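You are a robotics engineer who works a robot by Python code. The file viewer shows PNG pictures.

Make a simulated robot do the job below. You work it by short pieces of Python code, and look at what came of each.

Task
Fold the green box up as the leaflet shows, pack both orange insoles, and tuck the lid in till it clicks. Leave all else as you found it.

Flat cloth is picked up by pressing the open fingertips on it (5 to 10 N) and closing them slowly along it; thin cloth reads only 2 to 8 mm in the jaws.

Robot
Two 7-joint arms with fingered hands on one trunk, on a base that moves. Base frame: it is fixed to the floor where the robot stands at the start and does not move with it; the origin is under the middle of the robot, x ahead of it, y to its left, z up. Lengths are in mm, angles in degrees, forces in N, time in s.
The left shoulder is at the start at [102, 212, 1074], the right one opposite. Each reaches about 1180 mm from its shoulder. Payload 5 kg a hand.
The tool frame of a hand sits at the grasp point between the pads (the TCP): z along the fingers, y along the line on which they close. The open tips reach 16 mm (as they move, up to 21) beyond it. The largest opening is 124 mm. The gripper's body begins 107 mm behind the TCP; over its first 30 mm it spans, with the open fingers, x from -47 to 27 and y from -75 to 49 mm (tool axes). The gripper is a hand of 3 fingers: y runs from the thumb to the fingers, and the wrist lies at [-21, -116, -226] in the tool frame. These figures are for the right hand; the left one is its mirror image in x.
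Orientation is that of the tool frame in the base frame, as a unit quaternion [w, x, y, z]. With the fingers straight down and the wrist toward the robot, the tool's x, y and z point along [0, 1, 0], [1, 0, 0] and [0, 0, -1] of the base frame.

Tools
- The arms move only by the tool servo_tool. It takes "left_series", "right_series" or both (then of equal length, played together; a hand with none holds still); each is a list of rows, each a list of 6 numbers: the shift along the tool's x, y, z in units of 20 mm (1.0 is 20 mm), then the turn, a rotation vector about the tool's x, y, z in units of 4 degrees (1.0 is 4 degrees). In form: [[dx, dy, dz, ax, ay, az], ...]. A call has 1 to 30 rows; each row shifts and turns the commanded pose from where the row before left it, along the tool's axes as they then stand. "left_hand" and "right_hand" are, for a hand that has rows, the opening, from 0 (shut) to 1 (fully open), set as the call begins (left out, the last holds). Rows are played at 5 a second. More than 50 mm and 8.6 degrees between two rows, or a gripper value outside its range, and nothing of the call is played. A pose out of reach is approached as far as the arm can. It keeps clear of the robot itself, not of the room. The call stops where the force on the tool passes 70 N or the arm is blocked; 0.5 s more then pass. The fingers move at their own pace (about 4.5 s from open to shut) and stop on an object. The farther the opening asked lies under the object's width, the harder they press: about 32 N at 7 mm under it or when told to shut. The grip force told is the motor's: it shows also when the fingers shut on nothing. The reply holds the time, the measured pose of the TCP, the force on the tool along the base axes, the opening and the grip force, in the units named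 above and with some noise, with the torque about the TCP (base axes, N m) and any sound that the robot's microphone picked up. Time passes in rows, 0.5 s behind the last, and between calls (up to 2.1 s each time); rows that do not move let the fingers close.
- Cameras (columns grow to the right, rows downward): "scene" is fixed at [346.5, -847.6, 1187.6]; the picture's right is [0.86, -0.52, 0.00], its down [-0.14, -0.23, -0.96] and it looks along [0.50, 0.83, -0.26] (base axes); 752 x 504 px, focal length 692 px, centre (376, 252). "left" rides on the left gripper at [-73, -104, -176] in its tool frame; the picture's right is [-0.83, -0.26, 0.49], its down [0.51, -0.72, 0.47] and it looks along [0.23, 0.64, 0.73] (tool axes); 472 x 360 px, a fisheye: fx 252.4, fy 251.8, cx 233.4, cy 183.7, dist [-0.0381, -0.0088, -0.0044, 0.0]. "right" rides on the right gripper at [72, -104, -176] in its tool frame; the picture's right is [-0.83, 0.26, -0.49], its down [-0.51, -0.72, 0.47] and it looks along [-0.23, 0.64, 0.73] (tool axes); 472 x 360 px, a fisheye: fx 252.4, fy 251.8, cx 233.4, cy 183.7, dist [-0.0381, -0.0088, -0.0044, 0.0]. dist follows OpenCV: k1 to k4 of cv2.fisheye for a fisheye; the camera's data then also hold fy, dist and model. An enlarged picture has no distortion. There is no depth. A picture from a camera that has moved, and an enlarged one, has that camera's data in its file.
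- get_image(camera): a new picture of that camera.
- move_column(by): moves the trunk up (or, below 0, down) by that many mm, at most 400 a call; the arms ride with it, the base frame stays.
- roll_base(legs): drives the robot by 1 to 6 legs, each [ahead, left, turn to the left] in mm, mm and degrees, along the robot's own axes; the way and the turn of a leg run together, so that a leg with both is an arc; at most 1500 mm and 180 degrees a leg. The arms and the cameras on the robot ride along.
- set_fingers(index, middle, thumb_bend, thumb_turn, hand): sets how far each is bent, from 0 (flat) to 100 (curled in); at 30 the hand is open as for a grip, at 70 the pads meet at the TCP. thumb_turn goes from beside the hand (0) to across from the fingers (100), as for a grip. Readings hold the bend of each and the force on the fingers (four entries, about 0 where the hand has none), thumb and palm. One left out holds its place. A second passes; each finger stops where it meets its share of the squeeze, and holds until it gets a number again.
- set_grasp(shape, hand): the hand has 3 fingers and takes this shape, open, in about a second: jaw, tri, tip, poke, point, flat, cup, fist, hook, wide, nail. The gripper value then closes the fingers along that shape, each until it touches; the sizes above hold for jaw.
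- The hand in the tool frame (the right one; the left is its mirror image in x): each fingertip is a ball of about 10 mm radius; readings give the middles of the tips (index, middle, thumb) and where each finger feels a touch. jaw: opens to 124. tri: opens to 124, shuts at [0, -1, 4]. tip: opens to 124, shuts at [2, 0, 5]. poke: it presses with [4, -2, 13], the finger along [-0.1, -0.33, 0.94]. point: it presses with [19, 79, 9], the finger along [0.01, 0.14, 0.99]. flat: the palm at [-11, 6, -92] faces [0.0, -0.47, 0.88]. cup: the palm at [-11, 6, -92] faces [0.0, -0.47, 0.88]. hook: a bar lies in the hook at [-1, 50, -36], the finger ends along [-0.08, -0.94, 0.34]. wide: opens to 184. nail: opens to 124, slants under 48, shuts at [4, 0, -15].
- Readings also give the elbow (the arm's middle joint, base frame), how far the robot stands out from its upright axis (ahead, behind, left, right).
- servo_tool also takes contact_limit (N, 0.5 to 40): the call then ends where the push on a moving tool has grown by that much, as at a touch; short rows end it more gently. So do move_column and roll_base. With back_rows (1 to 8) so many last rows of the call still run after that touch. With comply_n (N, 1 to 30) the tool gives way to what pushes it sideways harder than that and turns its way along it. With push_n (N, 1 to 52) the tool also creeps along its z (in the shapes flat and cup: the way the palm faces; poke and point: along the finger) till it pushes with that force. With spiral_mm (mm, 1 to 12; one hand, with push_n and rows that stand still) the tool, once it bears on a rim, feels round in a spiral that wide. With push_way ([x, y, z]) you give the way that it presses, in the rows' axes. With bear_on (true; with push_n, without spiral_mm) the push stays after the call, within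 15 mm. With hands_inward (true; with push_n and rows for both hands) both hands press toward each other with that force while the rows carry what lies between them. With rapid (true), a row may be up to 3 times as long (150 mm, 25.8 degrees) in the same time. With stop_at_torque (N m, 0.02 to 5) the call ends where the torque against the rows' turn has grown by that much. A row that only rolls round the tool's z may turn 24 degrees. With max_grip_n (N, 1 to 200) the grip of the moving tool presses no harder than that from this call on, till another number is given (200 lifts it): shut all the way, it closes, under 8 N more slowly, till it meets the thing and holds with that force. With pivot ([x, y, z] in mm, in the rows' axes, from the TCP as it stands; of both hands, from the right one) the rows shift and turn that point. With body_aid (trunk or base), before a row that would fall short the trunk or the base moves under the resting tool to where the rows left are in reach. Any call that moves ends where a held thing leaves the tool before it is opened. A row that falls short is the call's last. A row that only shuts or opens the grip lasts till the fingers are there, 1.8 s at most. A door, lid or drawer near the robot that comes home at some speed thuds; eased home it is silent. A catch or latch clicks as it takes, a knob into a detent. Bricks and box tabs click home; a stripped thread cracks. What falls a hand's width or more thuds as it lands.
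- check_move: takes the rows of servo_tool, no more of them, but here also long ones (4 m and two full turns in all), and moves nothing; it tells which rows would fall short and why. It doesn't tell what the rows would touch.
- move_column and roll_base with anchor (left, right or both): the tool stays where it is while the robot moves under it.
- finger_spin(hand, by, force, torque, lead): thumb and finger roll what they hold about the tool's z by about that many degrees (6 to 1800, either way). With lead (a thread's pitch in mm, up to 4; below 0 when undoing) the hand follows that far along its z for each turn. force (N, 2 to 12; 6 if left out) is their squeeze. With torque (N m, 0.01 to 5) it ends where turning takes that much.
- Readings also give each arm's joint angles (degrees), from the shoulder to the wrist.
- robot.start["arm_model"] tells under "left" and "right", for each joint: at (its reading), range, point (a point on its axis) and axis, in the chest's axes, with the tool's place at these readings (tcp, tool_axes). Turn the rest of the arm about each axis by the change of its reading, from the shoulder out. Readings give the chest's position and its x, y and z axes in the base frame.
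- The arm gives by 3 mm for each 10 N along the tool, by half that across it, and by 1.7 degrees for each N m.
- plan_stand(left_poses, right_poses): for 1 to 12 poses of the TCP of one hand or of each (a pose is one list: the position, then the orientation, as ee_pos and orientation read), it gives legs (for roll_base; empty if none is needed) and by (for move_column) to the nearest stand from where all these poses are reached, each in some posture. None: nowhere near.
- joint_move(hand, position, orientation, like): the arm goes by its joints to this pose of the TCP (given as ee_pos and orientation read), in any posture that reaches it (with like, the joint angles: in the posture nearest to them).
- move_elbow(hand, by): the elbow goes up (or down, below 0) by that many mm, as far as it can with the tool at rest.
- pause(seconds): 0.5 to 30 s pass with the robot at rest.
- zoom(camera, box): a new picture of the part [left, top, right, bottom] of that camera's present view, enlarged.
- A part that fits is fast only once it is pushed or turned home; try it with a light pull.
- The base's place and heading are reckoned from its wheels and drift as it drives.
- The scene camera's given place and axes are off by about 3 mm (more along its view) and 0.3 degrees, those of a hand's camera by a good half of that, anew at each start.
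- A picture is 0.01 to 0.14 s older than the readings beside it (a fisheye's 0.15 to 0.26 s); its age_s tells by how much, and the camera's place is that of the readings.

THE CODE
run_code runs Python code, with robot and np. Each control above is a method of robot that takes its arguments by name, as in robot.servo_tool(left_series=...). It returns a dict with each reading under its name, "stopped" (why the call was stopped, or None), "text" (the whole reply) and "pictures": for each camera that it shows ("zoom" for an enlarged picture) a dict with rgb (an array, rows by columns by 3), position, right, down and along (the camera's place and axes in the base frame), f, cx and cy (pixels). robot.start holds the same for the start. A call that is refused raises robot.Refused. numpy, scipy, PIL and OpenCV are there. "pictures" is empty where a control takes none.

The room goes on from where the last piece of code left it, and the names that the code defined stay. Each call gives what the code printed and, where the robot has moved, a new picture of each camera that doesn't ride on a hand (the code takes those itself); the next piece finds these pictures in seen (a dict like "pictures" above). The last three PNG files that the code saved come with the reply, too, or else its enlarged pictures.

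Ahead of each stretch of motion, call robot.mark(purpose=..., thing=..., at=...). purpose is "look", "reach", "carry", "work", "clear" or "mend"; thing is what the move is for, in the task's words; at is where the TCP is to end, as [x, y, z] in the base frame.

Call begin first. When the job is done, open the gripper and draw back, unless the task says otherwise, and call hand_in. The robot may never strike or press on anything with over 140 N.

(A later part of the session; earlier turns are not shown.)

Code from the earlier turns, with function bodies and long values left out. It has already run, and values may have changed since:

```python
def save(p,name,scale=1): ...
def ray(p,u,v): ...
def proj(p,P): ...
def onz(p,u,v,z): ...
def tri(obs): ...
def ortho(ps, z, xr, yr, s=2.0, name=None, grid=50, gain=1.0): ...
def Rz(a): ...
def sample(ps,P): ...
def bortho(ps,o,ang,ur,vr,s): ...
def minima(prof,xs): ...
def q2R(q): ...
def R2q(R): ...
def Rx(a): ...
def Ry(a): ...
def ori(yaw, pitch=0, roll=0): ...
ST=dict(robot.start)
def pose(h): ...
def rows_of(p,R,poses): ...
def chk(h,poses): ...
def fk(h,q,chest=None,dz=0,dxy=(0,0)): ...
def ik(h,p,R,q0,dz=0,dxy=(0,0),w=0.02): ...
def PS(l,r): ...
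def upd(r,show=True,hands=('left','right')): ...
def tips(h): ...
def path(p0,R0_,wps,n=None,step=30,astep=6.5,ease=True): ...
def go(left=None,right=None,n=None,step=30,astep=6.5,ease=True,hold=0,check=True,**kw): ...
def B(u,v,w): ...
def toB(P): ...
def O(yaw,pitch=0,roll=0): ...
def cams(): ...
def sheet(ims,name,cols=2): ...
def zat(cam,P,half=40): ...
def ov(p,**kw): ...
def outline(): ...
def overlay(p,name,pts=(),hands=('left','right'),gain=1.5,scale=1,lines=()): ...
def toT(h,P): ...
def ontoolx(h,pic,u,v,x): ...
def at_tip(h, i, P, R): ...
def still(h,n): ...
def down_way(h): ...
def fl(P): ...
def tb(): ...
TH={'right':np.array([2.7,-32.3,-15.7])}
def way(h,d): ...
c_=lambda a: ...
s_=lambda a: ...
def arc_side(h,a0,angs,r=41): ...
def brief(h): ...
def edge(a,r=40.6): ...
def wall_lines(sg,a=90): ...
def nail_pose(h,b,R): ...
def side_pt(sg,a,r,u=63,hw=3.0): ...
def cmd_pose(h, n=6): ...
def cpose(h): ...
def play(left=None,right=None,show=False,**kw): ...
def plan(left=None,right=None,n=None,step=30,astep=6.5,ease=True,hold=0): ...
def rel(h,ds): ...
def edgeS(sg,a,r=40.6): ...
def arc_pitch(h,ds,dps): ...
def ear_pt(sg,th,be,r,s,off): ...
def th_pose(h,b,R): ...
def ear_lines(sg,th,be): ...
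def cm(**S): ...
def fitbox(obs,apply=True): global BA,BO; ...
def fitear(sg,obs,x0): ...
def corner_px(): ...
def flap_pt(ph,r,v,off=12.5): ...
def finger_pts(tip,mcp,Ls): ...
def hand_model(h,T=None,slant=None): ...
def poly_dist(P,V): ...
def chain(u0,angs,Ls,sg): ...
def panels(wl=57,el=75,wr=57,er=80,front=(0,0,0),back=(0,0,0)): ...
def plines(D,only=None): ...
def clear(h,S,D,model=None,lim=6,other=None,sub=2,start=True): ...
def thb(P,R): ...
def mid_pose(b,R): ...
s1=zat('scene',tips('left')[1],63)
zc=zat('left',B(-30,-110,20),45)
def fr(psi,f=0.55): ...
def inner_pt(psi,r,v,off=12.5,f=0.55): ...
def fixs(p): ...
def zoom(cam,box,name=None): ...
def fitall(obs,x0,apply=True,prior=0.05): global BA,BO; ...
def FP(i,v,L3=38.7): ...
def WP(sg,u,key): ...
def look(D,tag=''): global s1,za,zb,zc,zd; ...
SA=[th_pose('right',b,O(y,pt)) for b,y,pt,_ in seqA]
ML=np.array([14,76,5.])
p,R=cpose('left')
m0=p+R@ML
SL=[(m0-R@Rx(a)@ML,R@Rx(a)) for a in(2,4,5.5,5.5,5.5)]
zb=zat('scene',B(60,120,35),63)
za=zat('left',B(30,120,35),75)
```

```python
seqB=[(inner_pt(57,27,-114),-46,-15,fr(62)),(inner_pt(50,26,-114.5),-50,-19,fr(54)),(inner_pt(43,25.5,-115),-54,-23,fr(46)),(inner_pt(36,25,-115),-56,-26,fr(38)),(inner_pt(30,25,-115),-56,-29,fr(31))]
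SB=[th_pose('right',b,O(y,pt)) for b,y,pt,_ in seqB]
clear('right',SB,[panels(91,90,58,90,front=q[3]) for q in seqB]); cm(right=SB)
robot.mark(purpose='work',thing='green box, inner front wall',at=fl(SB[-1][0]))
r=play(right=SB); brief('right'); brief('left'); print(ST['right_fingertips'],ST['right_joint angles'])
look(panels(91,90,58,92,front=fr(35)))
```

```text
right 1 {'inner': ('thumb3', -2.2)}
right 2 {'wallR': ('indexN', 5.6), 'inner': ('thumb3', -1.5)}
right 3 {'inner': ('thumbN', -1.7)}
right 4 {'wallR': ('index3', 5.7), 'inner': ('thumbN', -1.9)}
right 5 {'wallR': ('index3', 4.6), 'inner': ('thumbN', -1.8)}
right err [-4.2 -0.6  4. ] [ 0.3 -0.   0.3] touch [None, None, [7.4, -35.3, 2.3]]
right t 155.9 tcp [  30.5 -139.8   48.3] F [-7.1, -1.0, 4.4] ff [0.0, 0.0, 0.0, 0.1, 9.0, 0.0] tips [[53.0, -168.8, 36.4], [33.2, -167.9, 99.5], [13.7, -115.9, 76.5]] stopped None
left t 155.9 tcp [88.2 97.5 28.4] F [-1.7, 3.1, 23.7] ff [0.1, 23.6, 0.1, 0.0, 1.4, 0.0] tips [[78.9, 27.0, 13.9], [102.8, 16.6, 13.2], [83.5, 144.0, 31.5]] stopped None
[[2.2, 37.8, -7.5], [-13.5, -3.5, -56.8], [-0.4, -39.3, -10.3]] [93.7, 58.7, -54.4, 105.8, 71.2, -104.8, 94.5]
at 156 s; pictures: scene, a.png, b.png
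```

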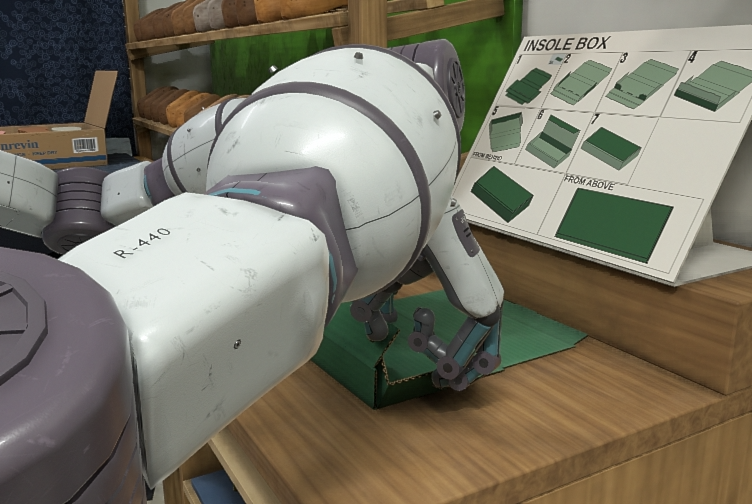

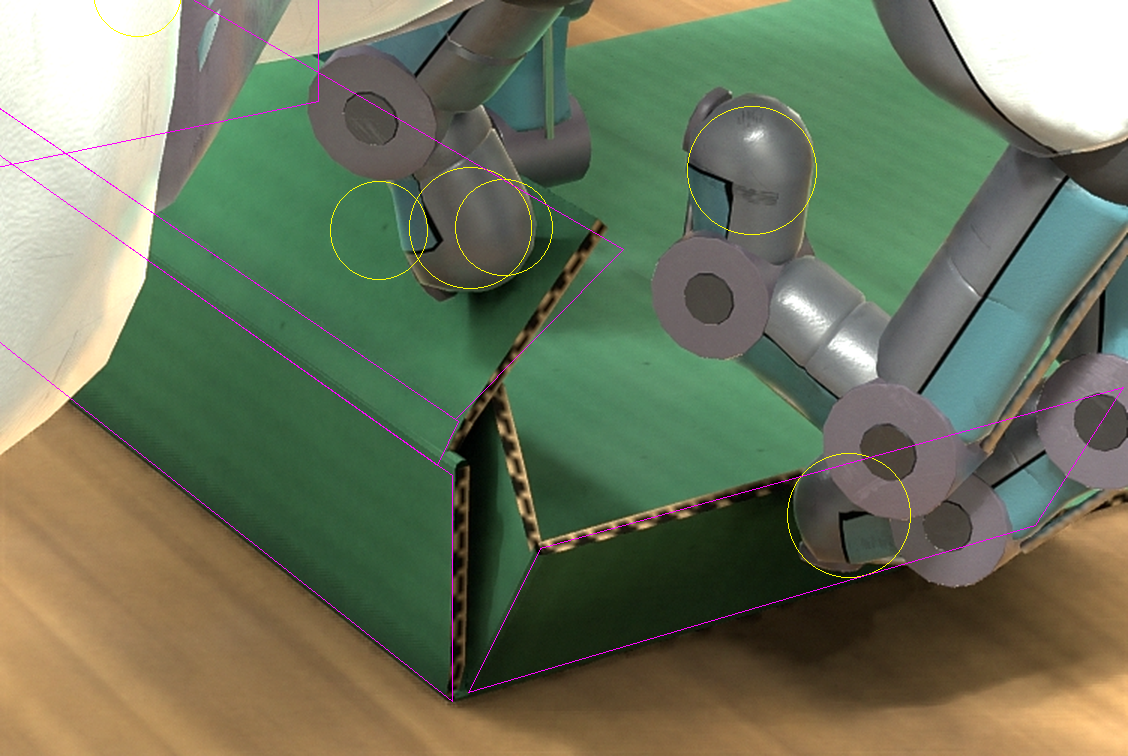

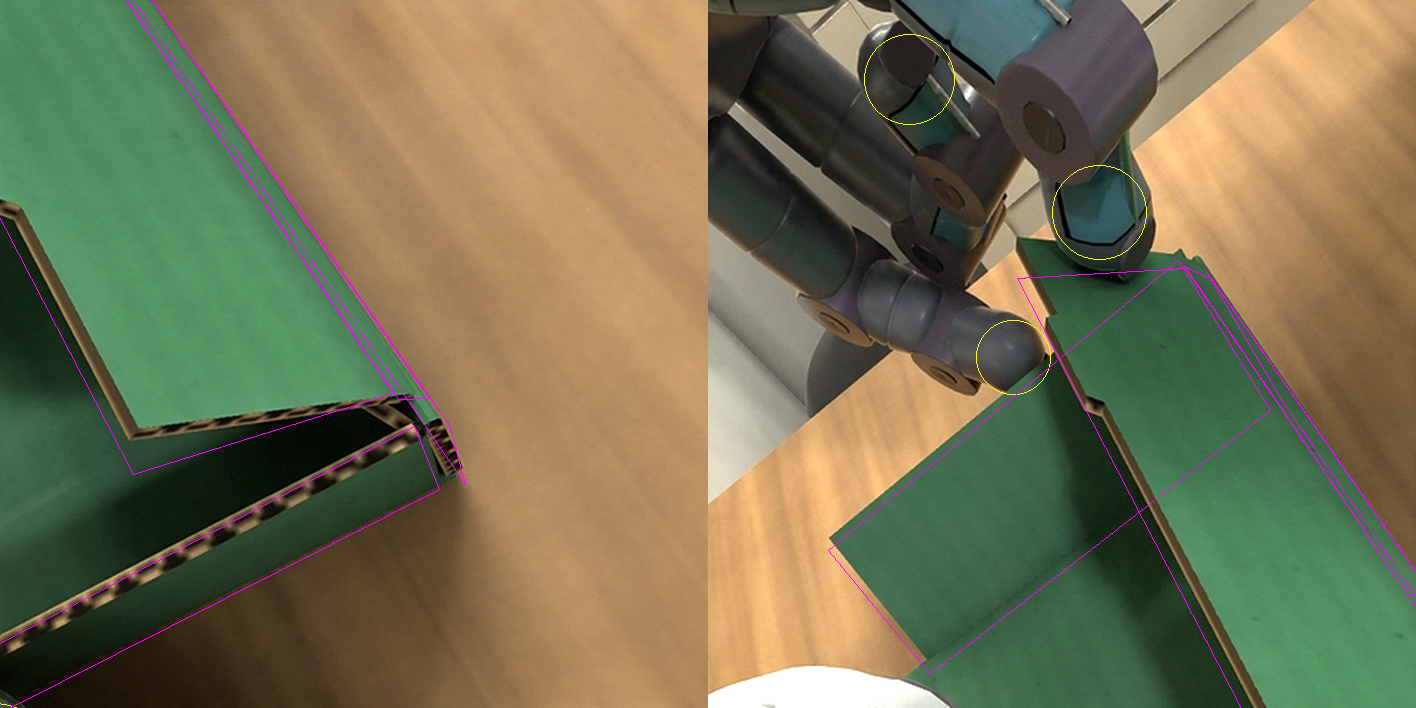

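```python
seqC=[(inner_pt(26,25,-115),-51,-30,fr(38),62),(inner_pt(22,25,-115),-44,-29.5,fr(35),68),(inner_pt(19,25.5,-115),-37,-28.5,fr(32),76),(inner_pt(16,26,-115),-30,-27.5,fr(29),84),(inner_pt(14,26,-115),-24,-26.5,fr(27),90)]
SC=[th_pose('right',q[0],O(q[1],q[2])) for q in seqC]
clear('right',SC,[panels(91,90,q[4],90,front=q[3]) for q in seqC]); cm(right=SC)
for p,R in SC: print(toB(p+R@TH['right']).round(0),toB(p+R@np.array(ST['right_fingertips'][0])).round(0))
robot.mark(purpose='work',thing='green box, right side wall and inner front wall',at=fl(SC[-1][0]))
r=play(right=SC); brief('right'); brief('left'); print(ST['right_fingertips'],ST['right_joint angles'])
look(panels(91,90,90,92,front=fr(27,1)))
```

```text
right 1 {'wallR': ('index3', 4.7), 'inner': ('thumb3', -4.9)}
right 2 {'wallR': ('index3', 4.4), 'inner': ('thumb3', -5.5)}
right 3 {'wallR': ('index3', 3.7), 'inner': ('thumb3', -5.7)}
right 4 {'wallR': ('index3', 1.7), 'inner': ('thumb3', -5.9)}
right 5 {'wallR': ('index3', -1.3), 'inner': ('thumb3', -6.0)}
[  21. -115.   71.] [  63. -164.   30.]
[  23. -115.   69.] [  71. -159.   29.]
[  25. -115.   68.] [  78. -153.   29.]
[  27. -115.   67.] [  85. -147.   29.]
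[  27. -115.   66.] [  89. -141.   30.]
right err [-2.8 -0.6  5.1] [ 0.4  0.1 -0.1] touch [[8.6, 34.5, -6.4], None, [11.5, -36.7, 1.3]]
right t 157.5 tcp [  51.3 -128.6   45. ] F [-6.6, -5.2, 5.6] ff [4.1, 0.1, 0.1, 0.1, 6.8, 0.1] tips [[86.0, -141.7, 35.0], [66.1, -150.3, 97.2], [25.9, -113.3, 71.8]] stopped None
left t 157.5 tcp [88.3 95.2 29.3] F [-1.8, 2.7, 22.9] ff [0.0, 23.7, 0.0, 0.1, 1.4, 0.0] tips [[79.0, 24.7, 14.8], [102.7, 16.0, 14.9], [83.6, 141.7, 32.4]] stopped None
[[2.1, 37.6, -7.7], [-13.5, -3.5, -56.8], [3.7, -38.3, -10.7]] [95.6, 56.3, -56.9, 102.6, 69.1, -98.6, 62.8]
at 158 s; pictures: scene, a.png, b.png
```

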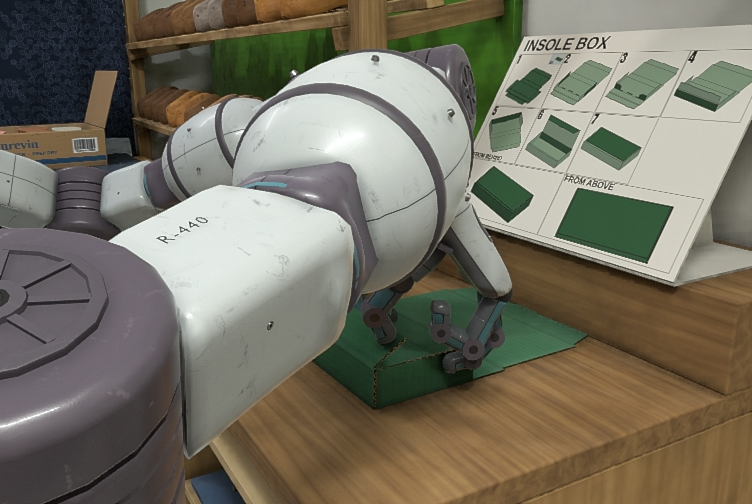

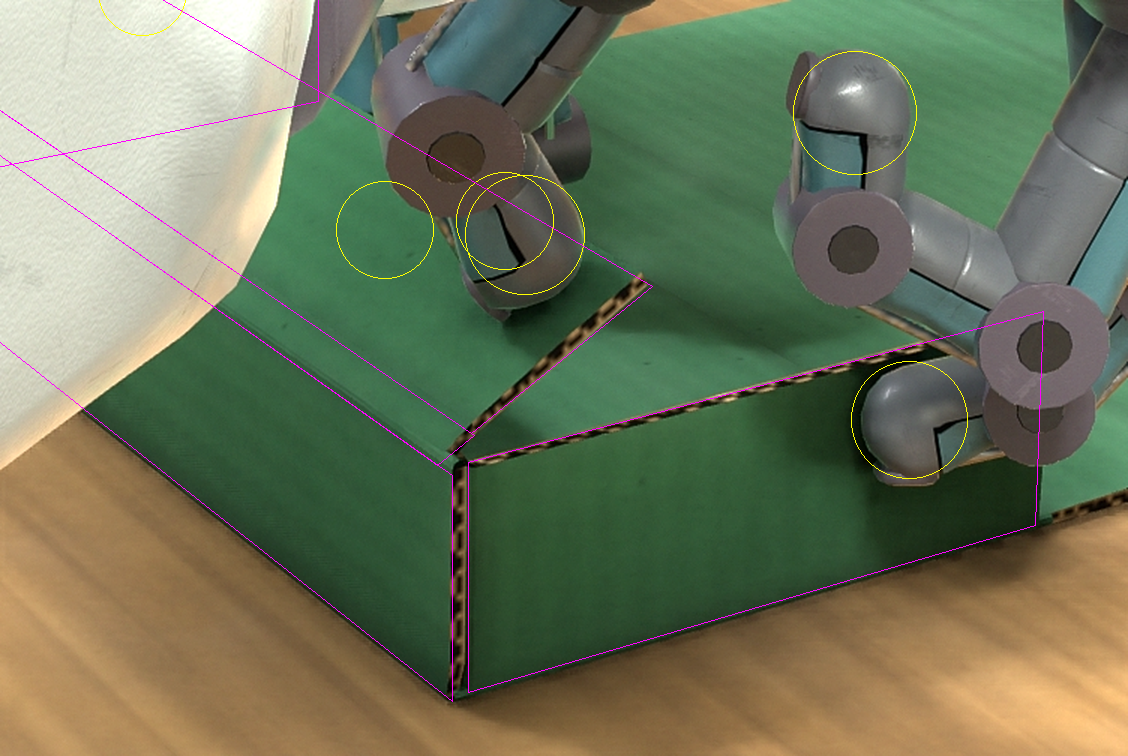

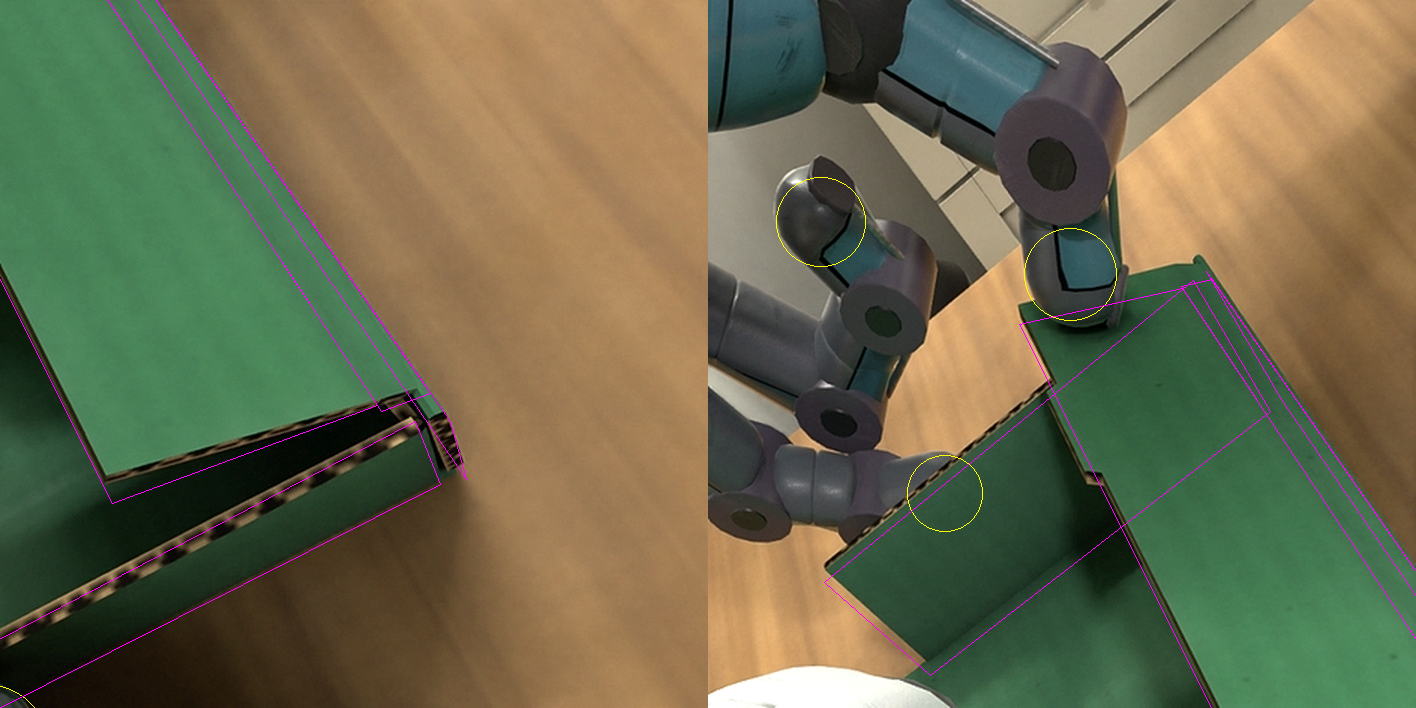

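```python
def fr2(psi): t=90-psi; b=min(88,t*0.9); return (90,b,t-b)
def inner2(psi,r,v,off=12.5):
    P=chain(0,fr2(psi),[41,7.8,r],-1)[-1]; return (P[0]-off*s_(psi),v,P[1]+off*c_(psi))
seqD=[(21,27.5,-24.5,-24),(12,28,-24,-21.5),(3,28,-23.5,-19),(-6,28,-23.2,-17),(-14,28,-23,-15)]
SD=[th_pose('right',inner2(ps,r_,-115,off=7.5),O(y,pt)) for ps,r_,y,pt in seqD]
clear('right',SD,[panels(91,90,90,90,front=fr2(q[0])) for q in seqD]); cm(right=SD)
for p,R in SD: print(toB(p+R@TH['right']).round(0),toB(p+R@np.array(ST['right_fingertips'][0])).round(0))
robot.mark(purpose='work',thing='green box, inner front wall',at=fl(SD[-1][0]))
r=play(right=SD); brief('right'); brief('left'); print(ST['right_fingertips'],ST['right_joint angles'])
look(panels(91,90,90,92,front=fr2(-12)))
```

```text
right 1 {'wallR': ('index3', -0.1), 'inner': ('thumb3', -4.6)}
right 2 {'wallR': ('index3', -0.1), 'inner': ('thumb3', -4.4)}
right 3 {'wallR': ('index3', -0.1), 'inner': ('thumb3', -4.2)}
right 4 {'wallR': ('index3', -0.1), 'inner': ('thumb3', -4.0)}
right 5 {'wallR': ('index3', -0.0), 'inner': ('thumb3', -3.9)}
[  30. -115.   63.] [  92. -142.   30.]
[  33. -115.   58.] [  97. -142.   28.]
[  35. -115.   53.] [ 101. -142.   26.]
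[  36. -115.   48.] [ 103. -142.   23.]
[  37. -115.   43.] [ 104. -142.   21.]
right err [-1.7  0.   5.7] [ 0.1 -0.2 -0.5] touch [[9.3, 33.6, -7.7], None, [-3.1, -32.1, 2.7]]
right t 159.3 tcp [  66.3 -129.3   29.1] F [-0.8, -1.3, 6.0] ff [1.9, 0.0, 0.0, 0.1, 4.9, 0.1] tips [[101.7, -143.0, 26.5], [71.1, -146.3, 84.8], [36.6, -115.5, 49.5]] stopped None
left t 159.3 tcp [88.5 95.4 29.3] F [-2.1, 2.9, 23.5] ff [0.0, 23.9, 0.0, 0.0, 0.7, 0.0] tips [[79.1, 24.9, 14.8], [103.0, 16.7, 14.5], [83.3, 140.6, 32.6]] stopped None
[[1.5, 37.3, -7.2], [-13.5, -3.5, -56.8], [0.9, -36.9, -11.3]] [93.5, 57.9, -58.0, 108.3, 58.1, -92.6, 65.7]
at 160 s; pictures: scene, a.png, b.png
```

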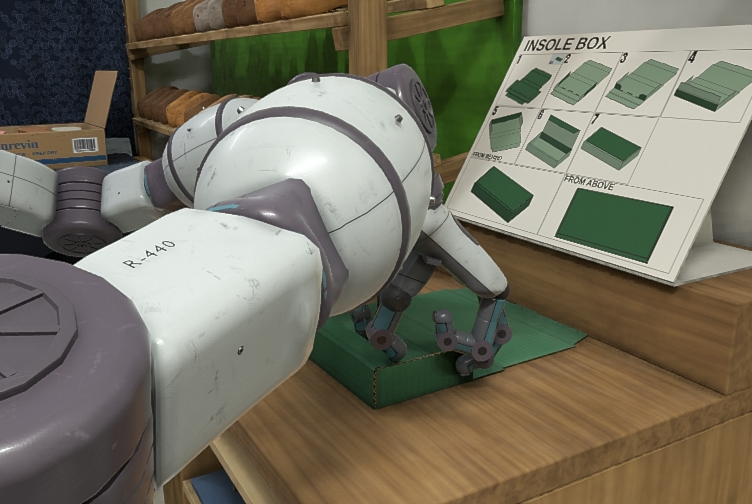

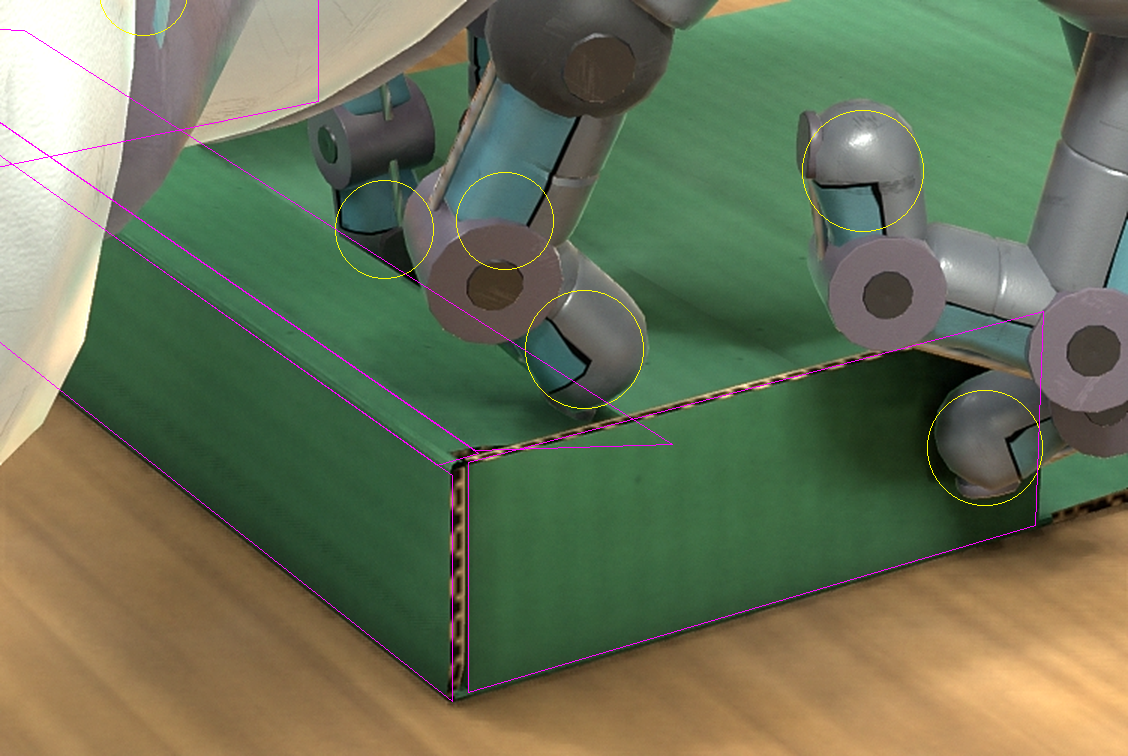

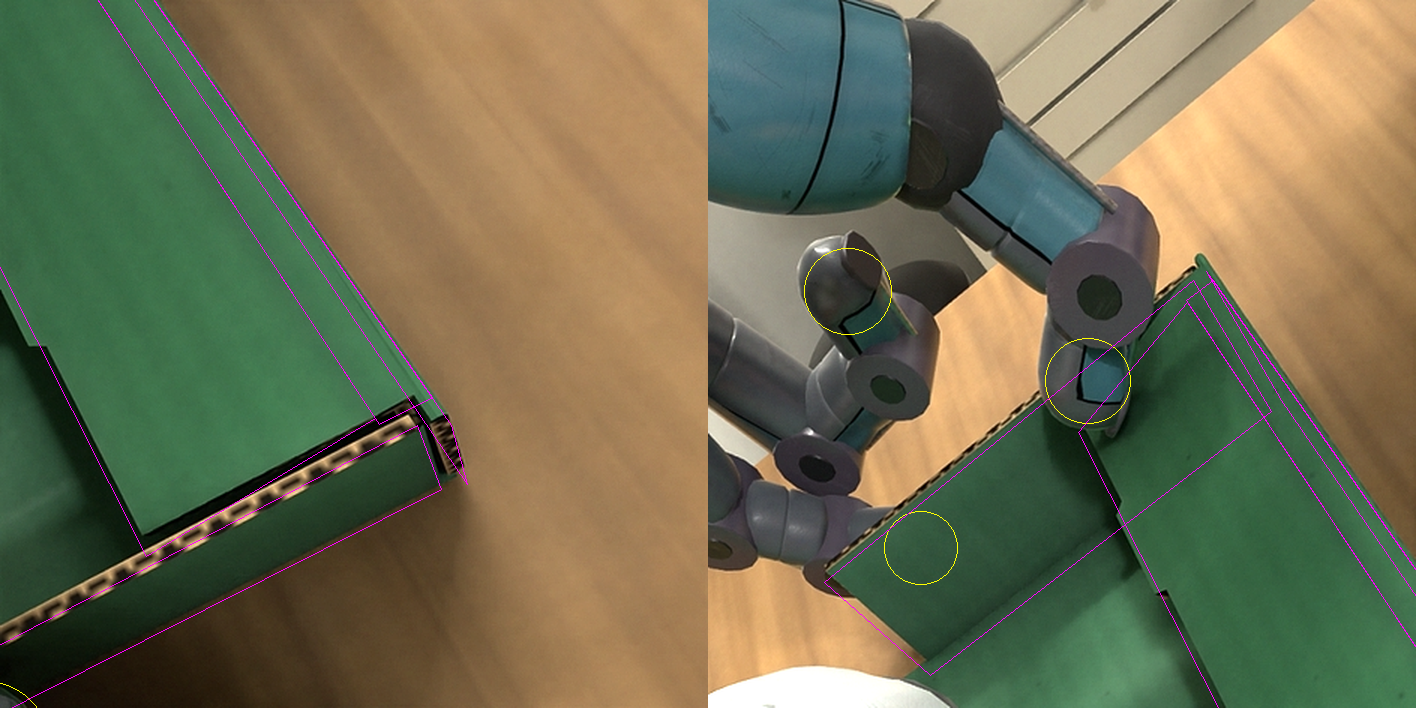

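```python
pm,Rm=pose('left'); cp=cpose('left')
SL1=[cp,(pm+[0,0,-5],Rm),(pm+[0,2,4],Rm),(pm+[0,4,17],Rm),(pm+[0,4,30],Rm)]
def jaw_T(o): y=o/2+10; return [[-8.5,y,6],[15.5,y,6],[0,-y,4]]
SL2=path(*SL1[-1],[(B(78,96,76),O(-74,-7)),(B(20,64,74),O(-8,6)),(B(11,60,58),O(0,8))],n=16)
D=panels(88,90,90,90,front=fr2(-10))
clear('left',SL1,D); clear('left',SL2[:8],D,model=hand_model('left',jaw_T(115)),start=False); clear('left',SL2[4:13],D,model=hand_model('left',jaw_T(70)),start=False); clear('left',SL2[10:],D,model=hand_model('left',jaw_T(31)),start=False); cm(left=SL1+SL2)
robot.mark(purpose='clear',thing='green box, floor and left side wall',at=fl(SL1[-1][0]))
r=play(left=SL1,left_hand=1.0); brief('left'); brief('right')
look(D)
```

```text
left 1 {'floor': ('middle3', -10.4), 'wallL': ('thumb2', -8.0), 'table': ('index3', -9.5)}
left 2 {'floor': ('middle3', -9.5), 'wallL': ('thumb3', -7.4), 'table': ('middle3', -6.5)}
left 3 {'floor': ('middleN', -1.8), 'wallL': ('thumb3', -5.5), 'table': ('middleN', 1.2)}
left 4 {'wallL': ('thumb3', -1.8)}
left 5 {'wallL': ('thumb3', 5.1)}
left 5 {'outer': ('thumb3', 3.6), 'strip': ('thumb3', 3.6), 'inner': ('middleN', 3.9)}
left err [-1.4  0.1 -0.1] [-0.2 -0.   0.2] touch None
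left t 161.0 tcp [87.2 99.6 59.2] F [-0.1, 0.3, -0.1] ff [0.1, 0.0, 0.1, 0.1, 0.1, 0.0] tips [[77.5, 28.9, 45.0], [102.3, 28.4, 45.1], [88.6, 170.8, 68.7]] stopped None
right t 161.0 tcp [  69.3 -129.1   28.3] F [0.6, 0.0, 7.0] ff [1.2, 0.0, 0.0, 0.0, 5.5, 0.0] tips [[105.2, -143.1, 25.6], [74.4, -146.5, 83.9], [36.2, -115.3, 48.1]] stopped None
at 161 s; pictures: scene, a.png, b.png
```

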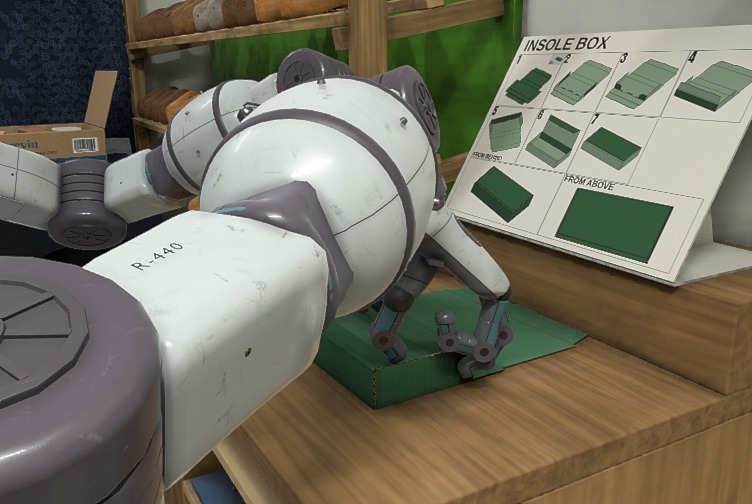

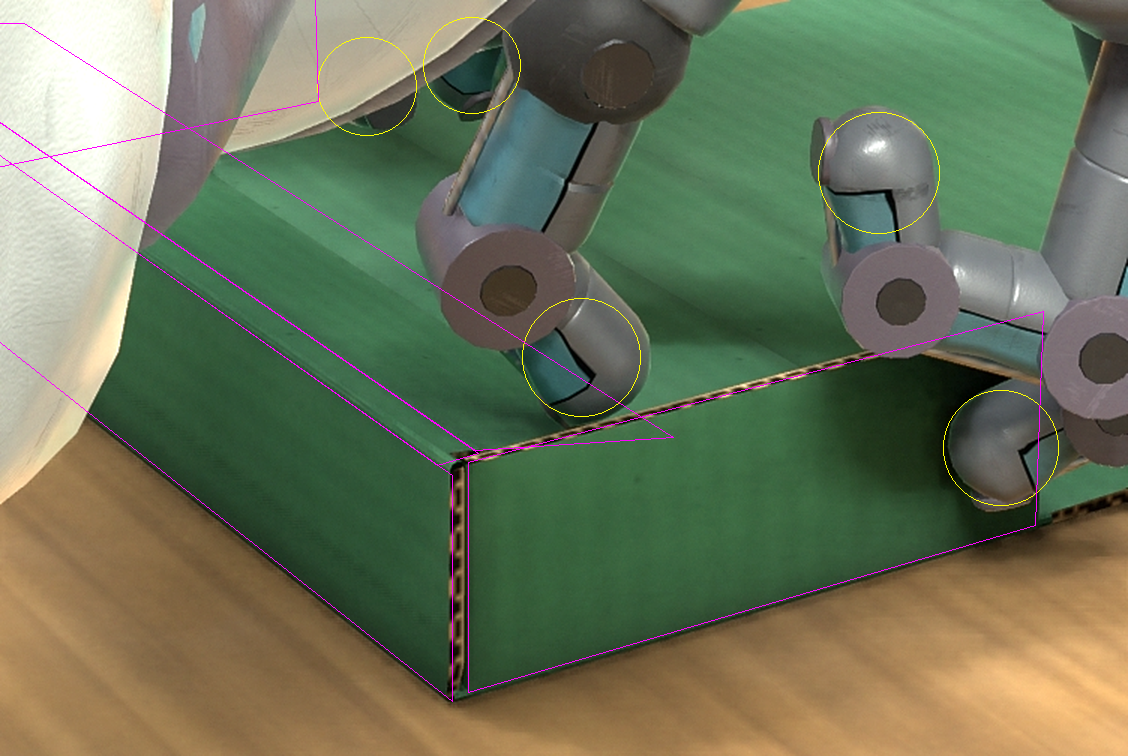

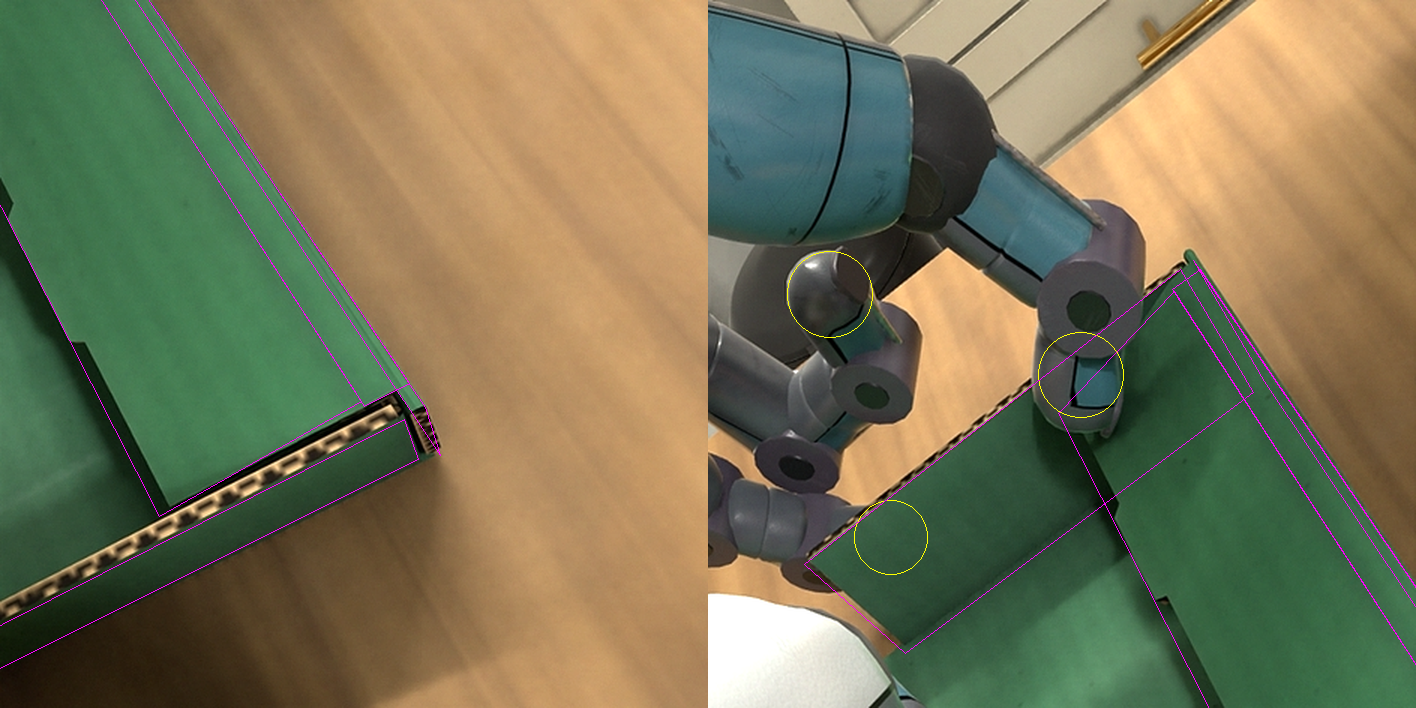

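```python
robot.mark(purpose='reach',thing='green box, inner front wall',at=fl(SL2[-1][0]))
r=play(left=SL2,left_hand=0.25,max_grip_n=22); brief('left'); brief('right'); print(ST['left_fingertips'],ST['left_gripper_width'],ST['left_joint angles'])
def look2(D):
    global s1,za,zb,zc
    LN=plines(D,('outer','strip','inner'))
    za=zat('left',B(15,40,35),60); zb=zat('right',B(15,60,35),50); zc=zat('left',B(15,-100,35),50); s1=zat('scene',B(20,-110,30),70)
    sheet([ov(z,gain=1.8,scale=1.5,lines=LN) for z in(za,zb,zc)]+[ov(s1,gain=1.8,scale=0.94,lines=LN)],'b.png')
look2(D)
```

```text
left err [-1.6 -1.1  0.4] [-0.1  0.3  0.1] touch None
left t 164.7 tcp [ 9.4 58.9 58.4] F [-0.3, 0.1, -0.7] ff [0.0, 0.1, 0.1, 0.1, 0.0, 0.0] tips [[35.4, 50.4, 56.2], [34.8, 74.6, 57.9], [-15.5, 59.3, 51.8]] stopped None
right t 164.7 tcp [  71.3 -130.5   26.3] F [1.8, -1.9, 4.8] ff [0.8, 0.1, 0.1, 0.1, 5.5, 0.1] tips [[106.8, -143.6, 24.1], [76.4, -147.9, 81.9], [38.8, -115.6, 46.3]] stopped None
[[-8.5, 25.4, 5.7], [15.7, 25.1, 3.9], [0.5, -25.6, 3.2]] 31.3 [88.0, 12.3, -62.4, 116.7, 16.6, -110.5, 68.3]
at 165 s; pictures: scene, b.png
```

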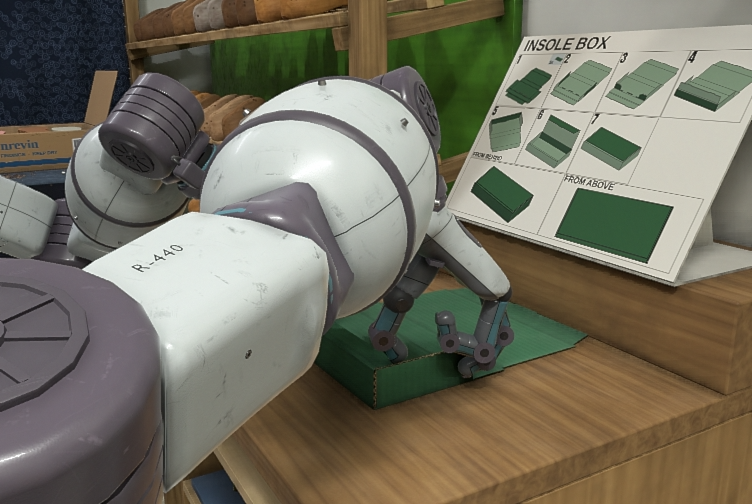

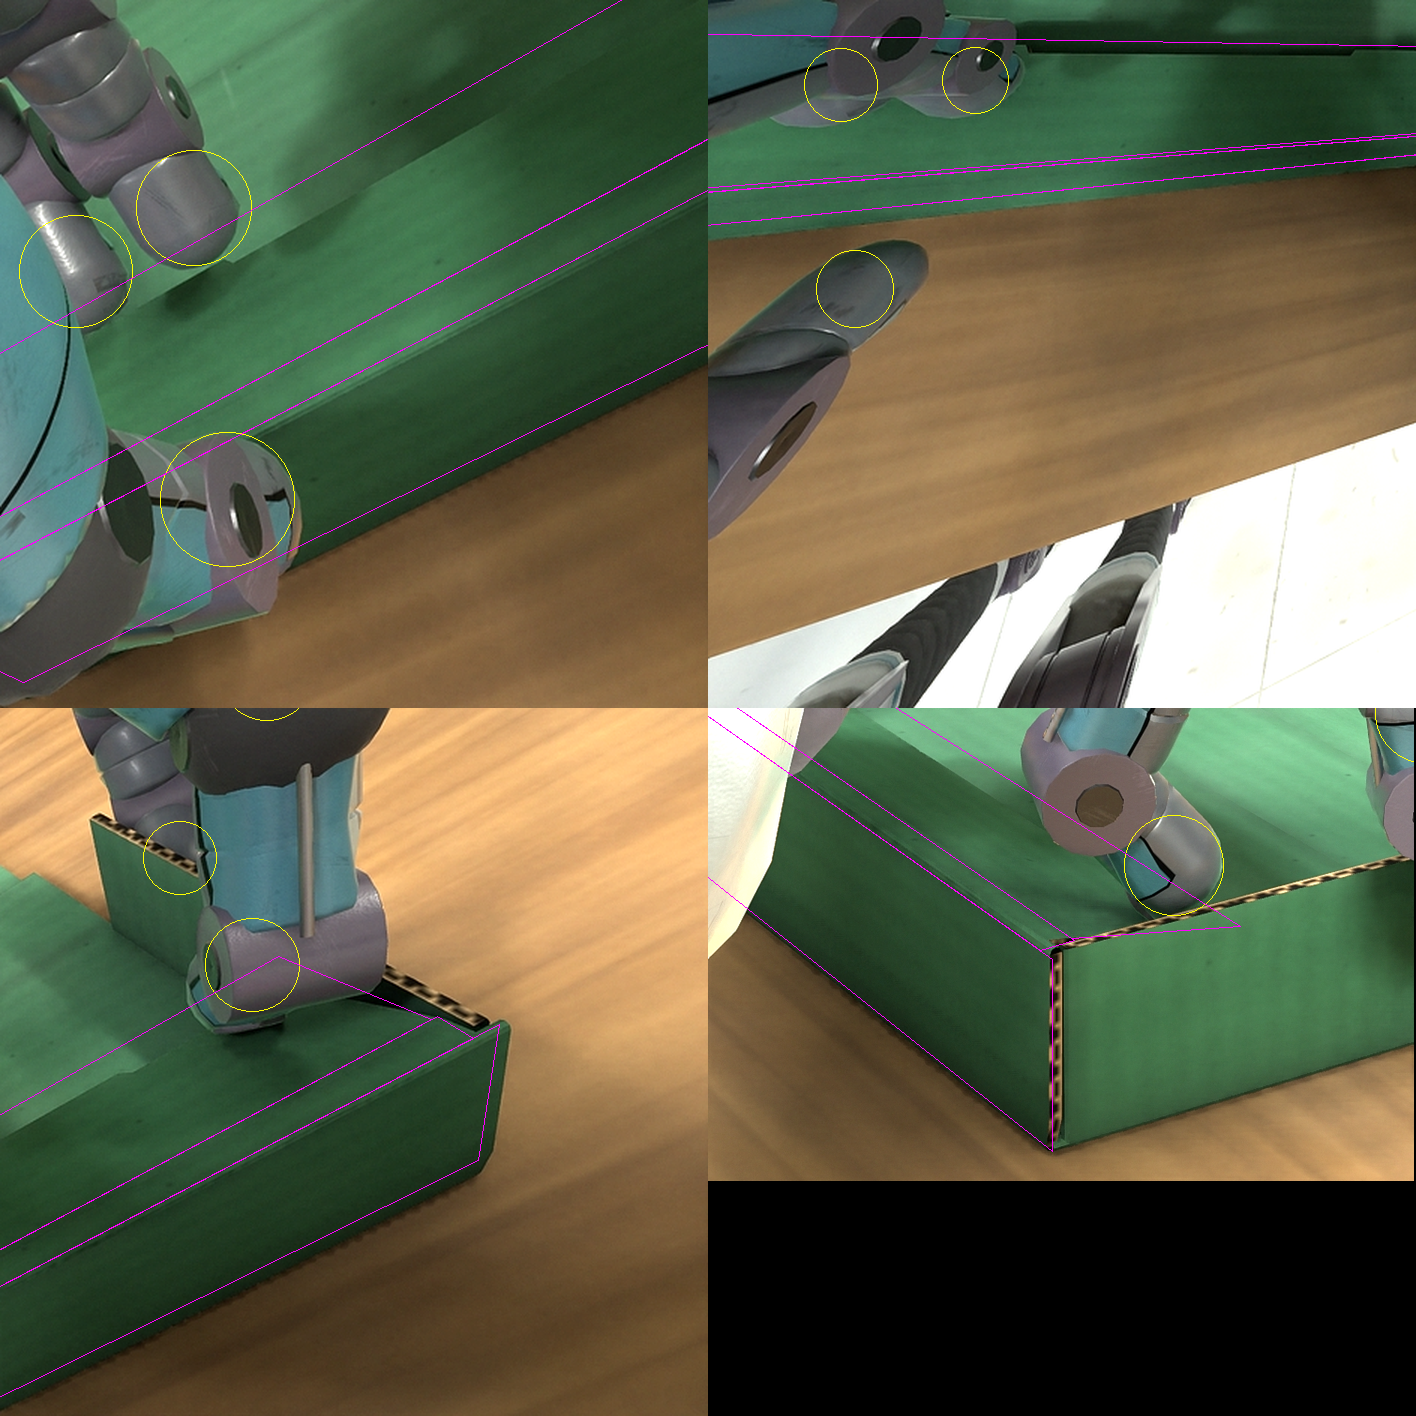

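```python
S=path(*cpose('left'),[(B(9.5,60,48),O(0,7)),(B(10,60,30),O(0,4))],n=7)
cm(left=S)
robot.mark(purpose='work',thing='green box, inner front wall',at=fl(S[-1][0]))
r=play(left=S); brief('left'); brief('right'); print(ST['left_fingertips'],ST['left_gripper_width'])
look2(panels(88,90,90,90,front=fr2(-45)))
```

```text
left err [ 0.7 -0.   3.1] [ 0.5 -0.7 -0. ] touch [[-8.2, 19.4, 10.9], [17.8, 24.2, 16.9], None]
left t 166.6 tcp [10.7 60.  33.1] F [1.7, -0.6, 5.4] ff [0.5, 6.2, 0.0, 0.0, 0.0, 0.1] tips [[37.2, 52.4, 29.7], [38.0, 76.1, 29.7], [-14.5, 60.5, 27.8]] stopped None
right t 166.6 tcp [  67.1 -129.6   24.8] F [-0.7, -1.0, 1.5] ff [1.7, 0.1, 0.0, 0.0, 0.0, 0.1] tips [[103.8, -143.4, 23.1], [72.0, -146.8, 80.5], [35.5, -113.9, 44.2]] stopped None
[[-7.6, 26.1, 5.5], [16.1, 26.9, 5.8], [0.5, -25.6, 3.2]] 31.7
at 167 s; pictures: scene, b.png
```

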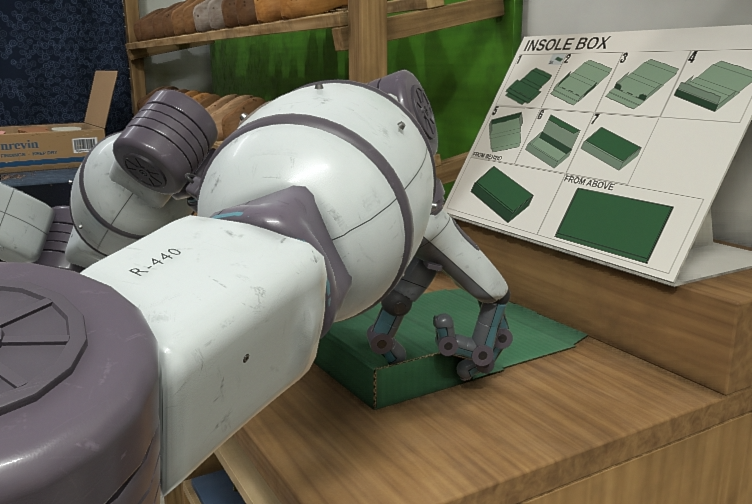

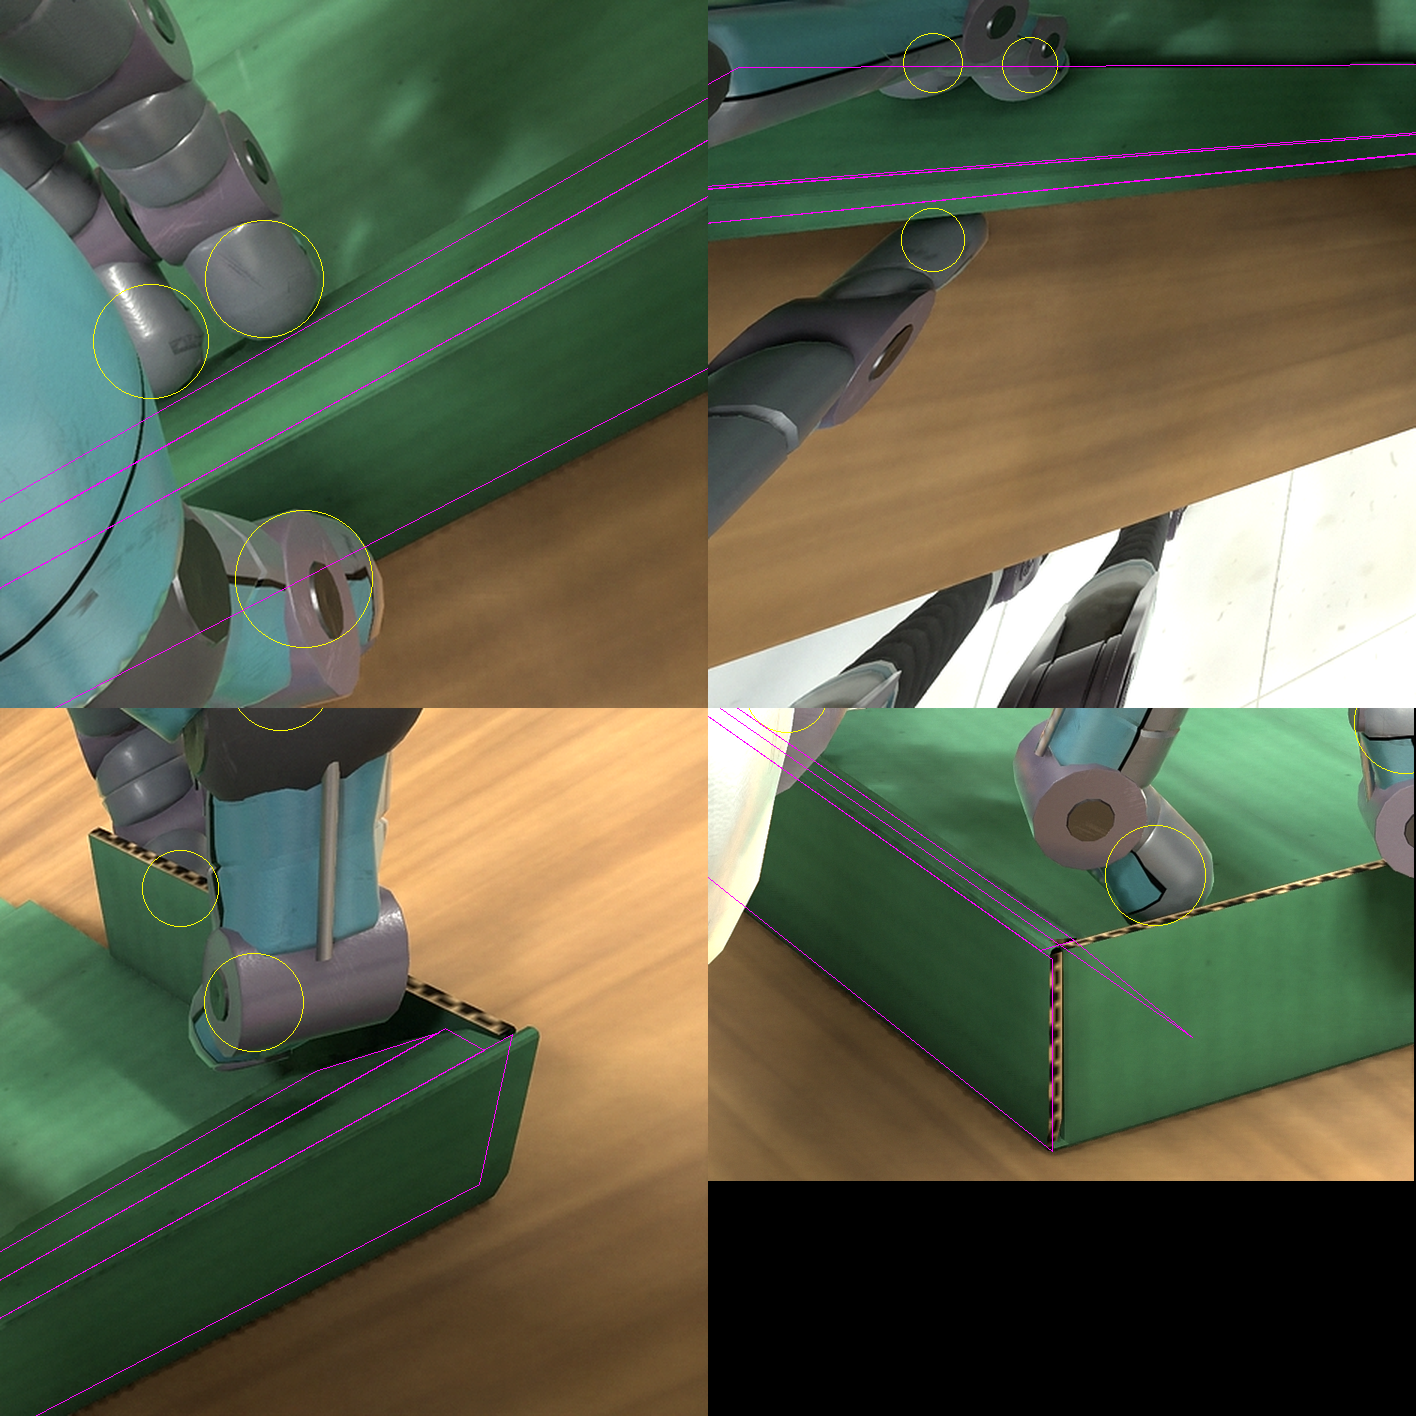

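```python
import inspect
l,r_=cams(); s=robot.get_image(camera='scene')['pictures']['scene']
overlay(s,'a.png',scale=1.6,gain=1.3)
sheet([ov(l,gain=1.5,scale=2),ov(r_,gain=1.5,scale=2)],'c.png')
D=panels(90,90,90,90,front=fr2(-45))
look2(D)
print(ST['text'])
```

```text
time: 0.0
left_ee_pos: [742.7, 79.4, 1036.1]
left_orientation: [0.0, 0.707, 0.707, 0.001]
left_ft_force: [0.0, 0.3, 0.0]
left_wrist_torque: [0.02, 0.02, -0.01]
left_gripper_width: 123.5
left_grasp_force: 0.2
left_shape: jaw
left_bend: [30.0, 30.0, 30.0, 97.0]
left_finger forces: [0.0, 0.1, 0.1, 0.0, 0.0, 0.0]
left_fingertips: [[-9.7, 71.6, 4.0], [15.1, 72.6, 4.3], [0.2, -72.1, 1.5]]
left_joint angles: [109.8, 28.9, -43.4, 113.1, 49.5, -115.2, 55.1]
left_elbow: [520.3, 423.2, 971.7]
right_ee_pos: [572.8, -393.7, 1030.2]
right_orientation: [0.0, 0.707, 0.707, 0.0]
right_ft_force: [-0.2, -0.8, 0.2]
right_wrist_torque: [0.0, -0.01, 0.01]
right_gripper_width: 123.6
right_grasp_force: 0.1
right_shape: jaw
right_bend: [30.0, 30.0, 30.0, 97.0]
right_finger forces: [0.1, 0.0, 0.0, 0.0, 0.1, 0.0]
right_fingertips: [[8.8, 70.7, 3.3], [-15.9, 71.6, 5.4], [-0.5, -72.3, 1.9]]
right_joint angles: [53.2, 103.8, 3.5, 131.2, -91.6, 68.3, -135.6]
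right_elbow: [103.2, -677.5, 1194.8]
trunk travel left (down, up): [-263.0, 301.0]
robot x, y, heading: [-0.3, -2.7, 0.1]
stands out: [838.0, 299.0, 513.0, 767.0]
chest position: [85.8, -0.5, 1086.6]
chest axes: [[0.8012, 0.0, -0.5984], [0.0, 1.0, 0.0], [0.5984, 0.0, 0.8012]]
at 167 s; pictures: a.png, c.png, b.png
```

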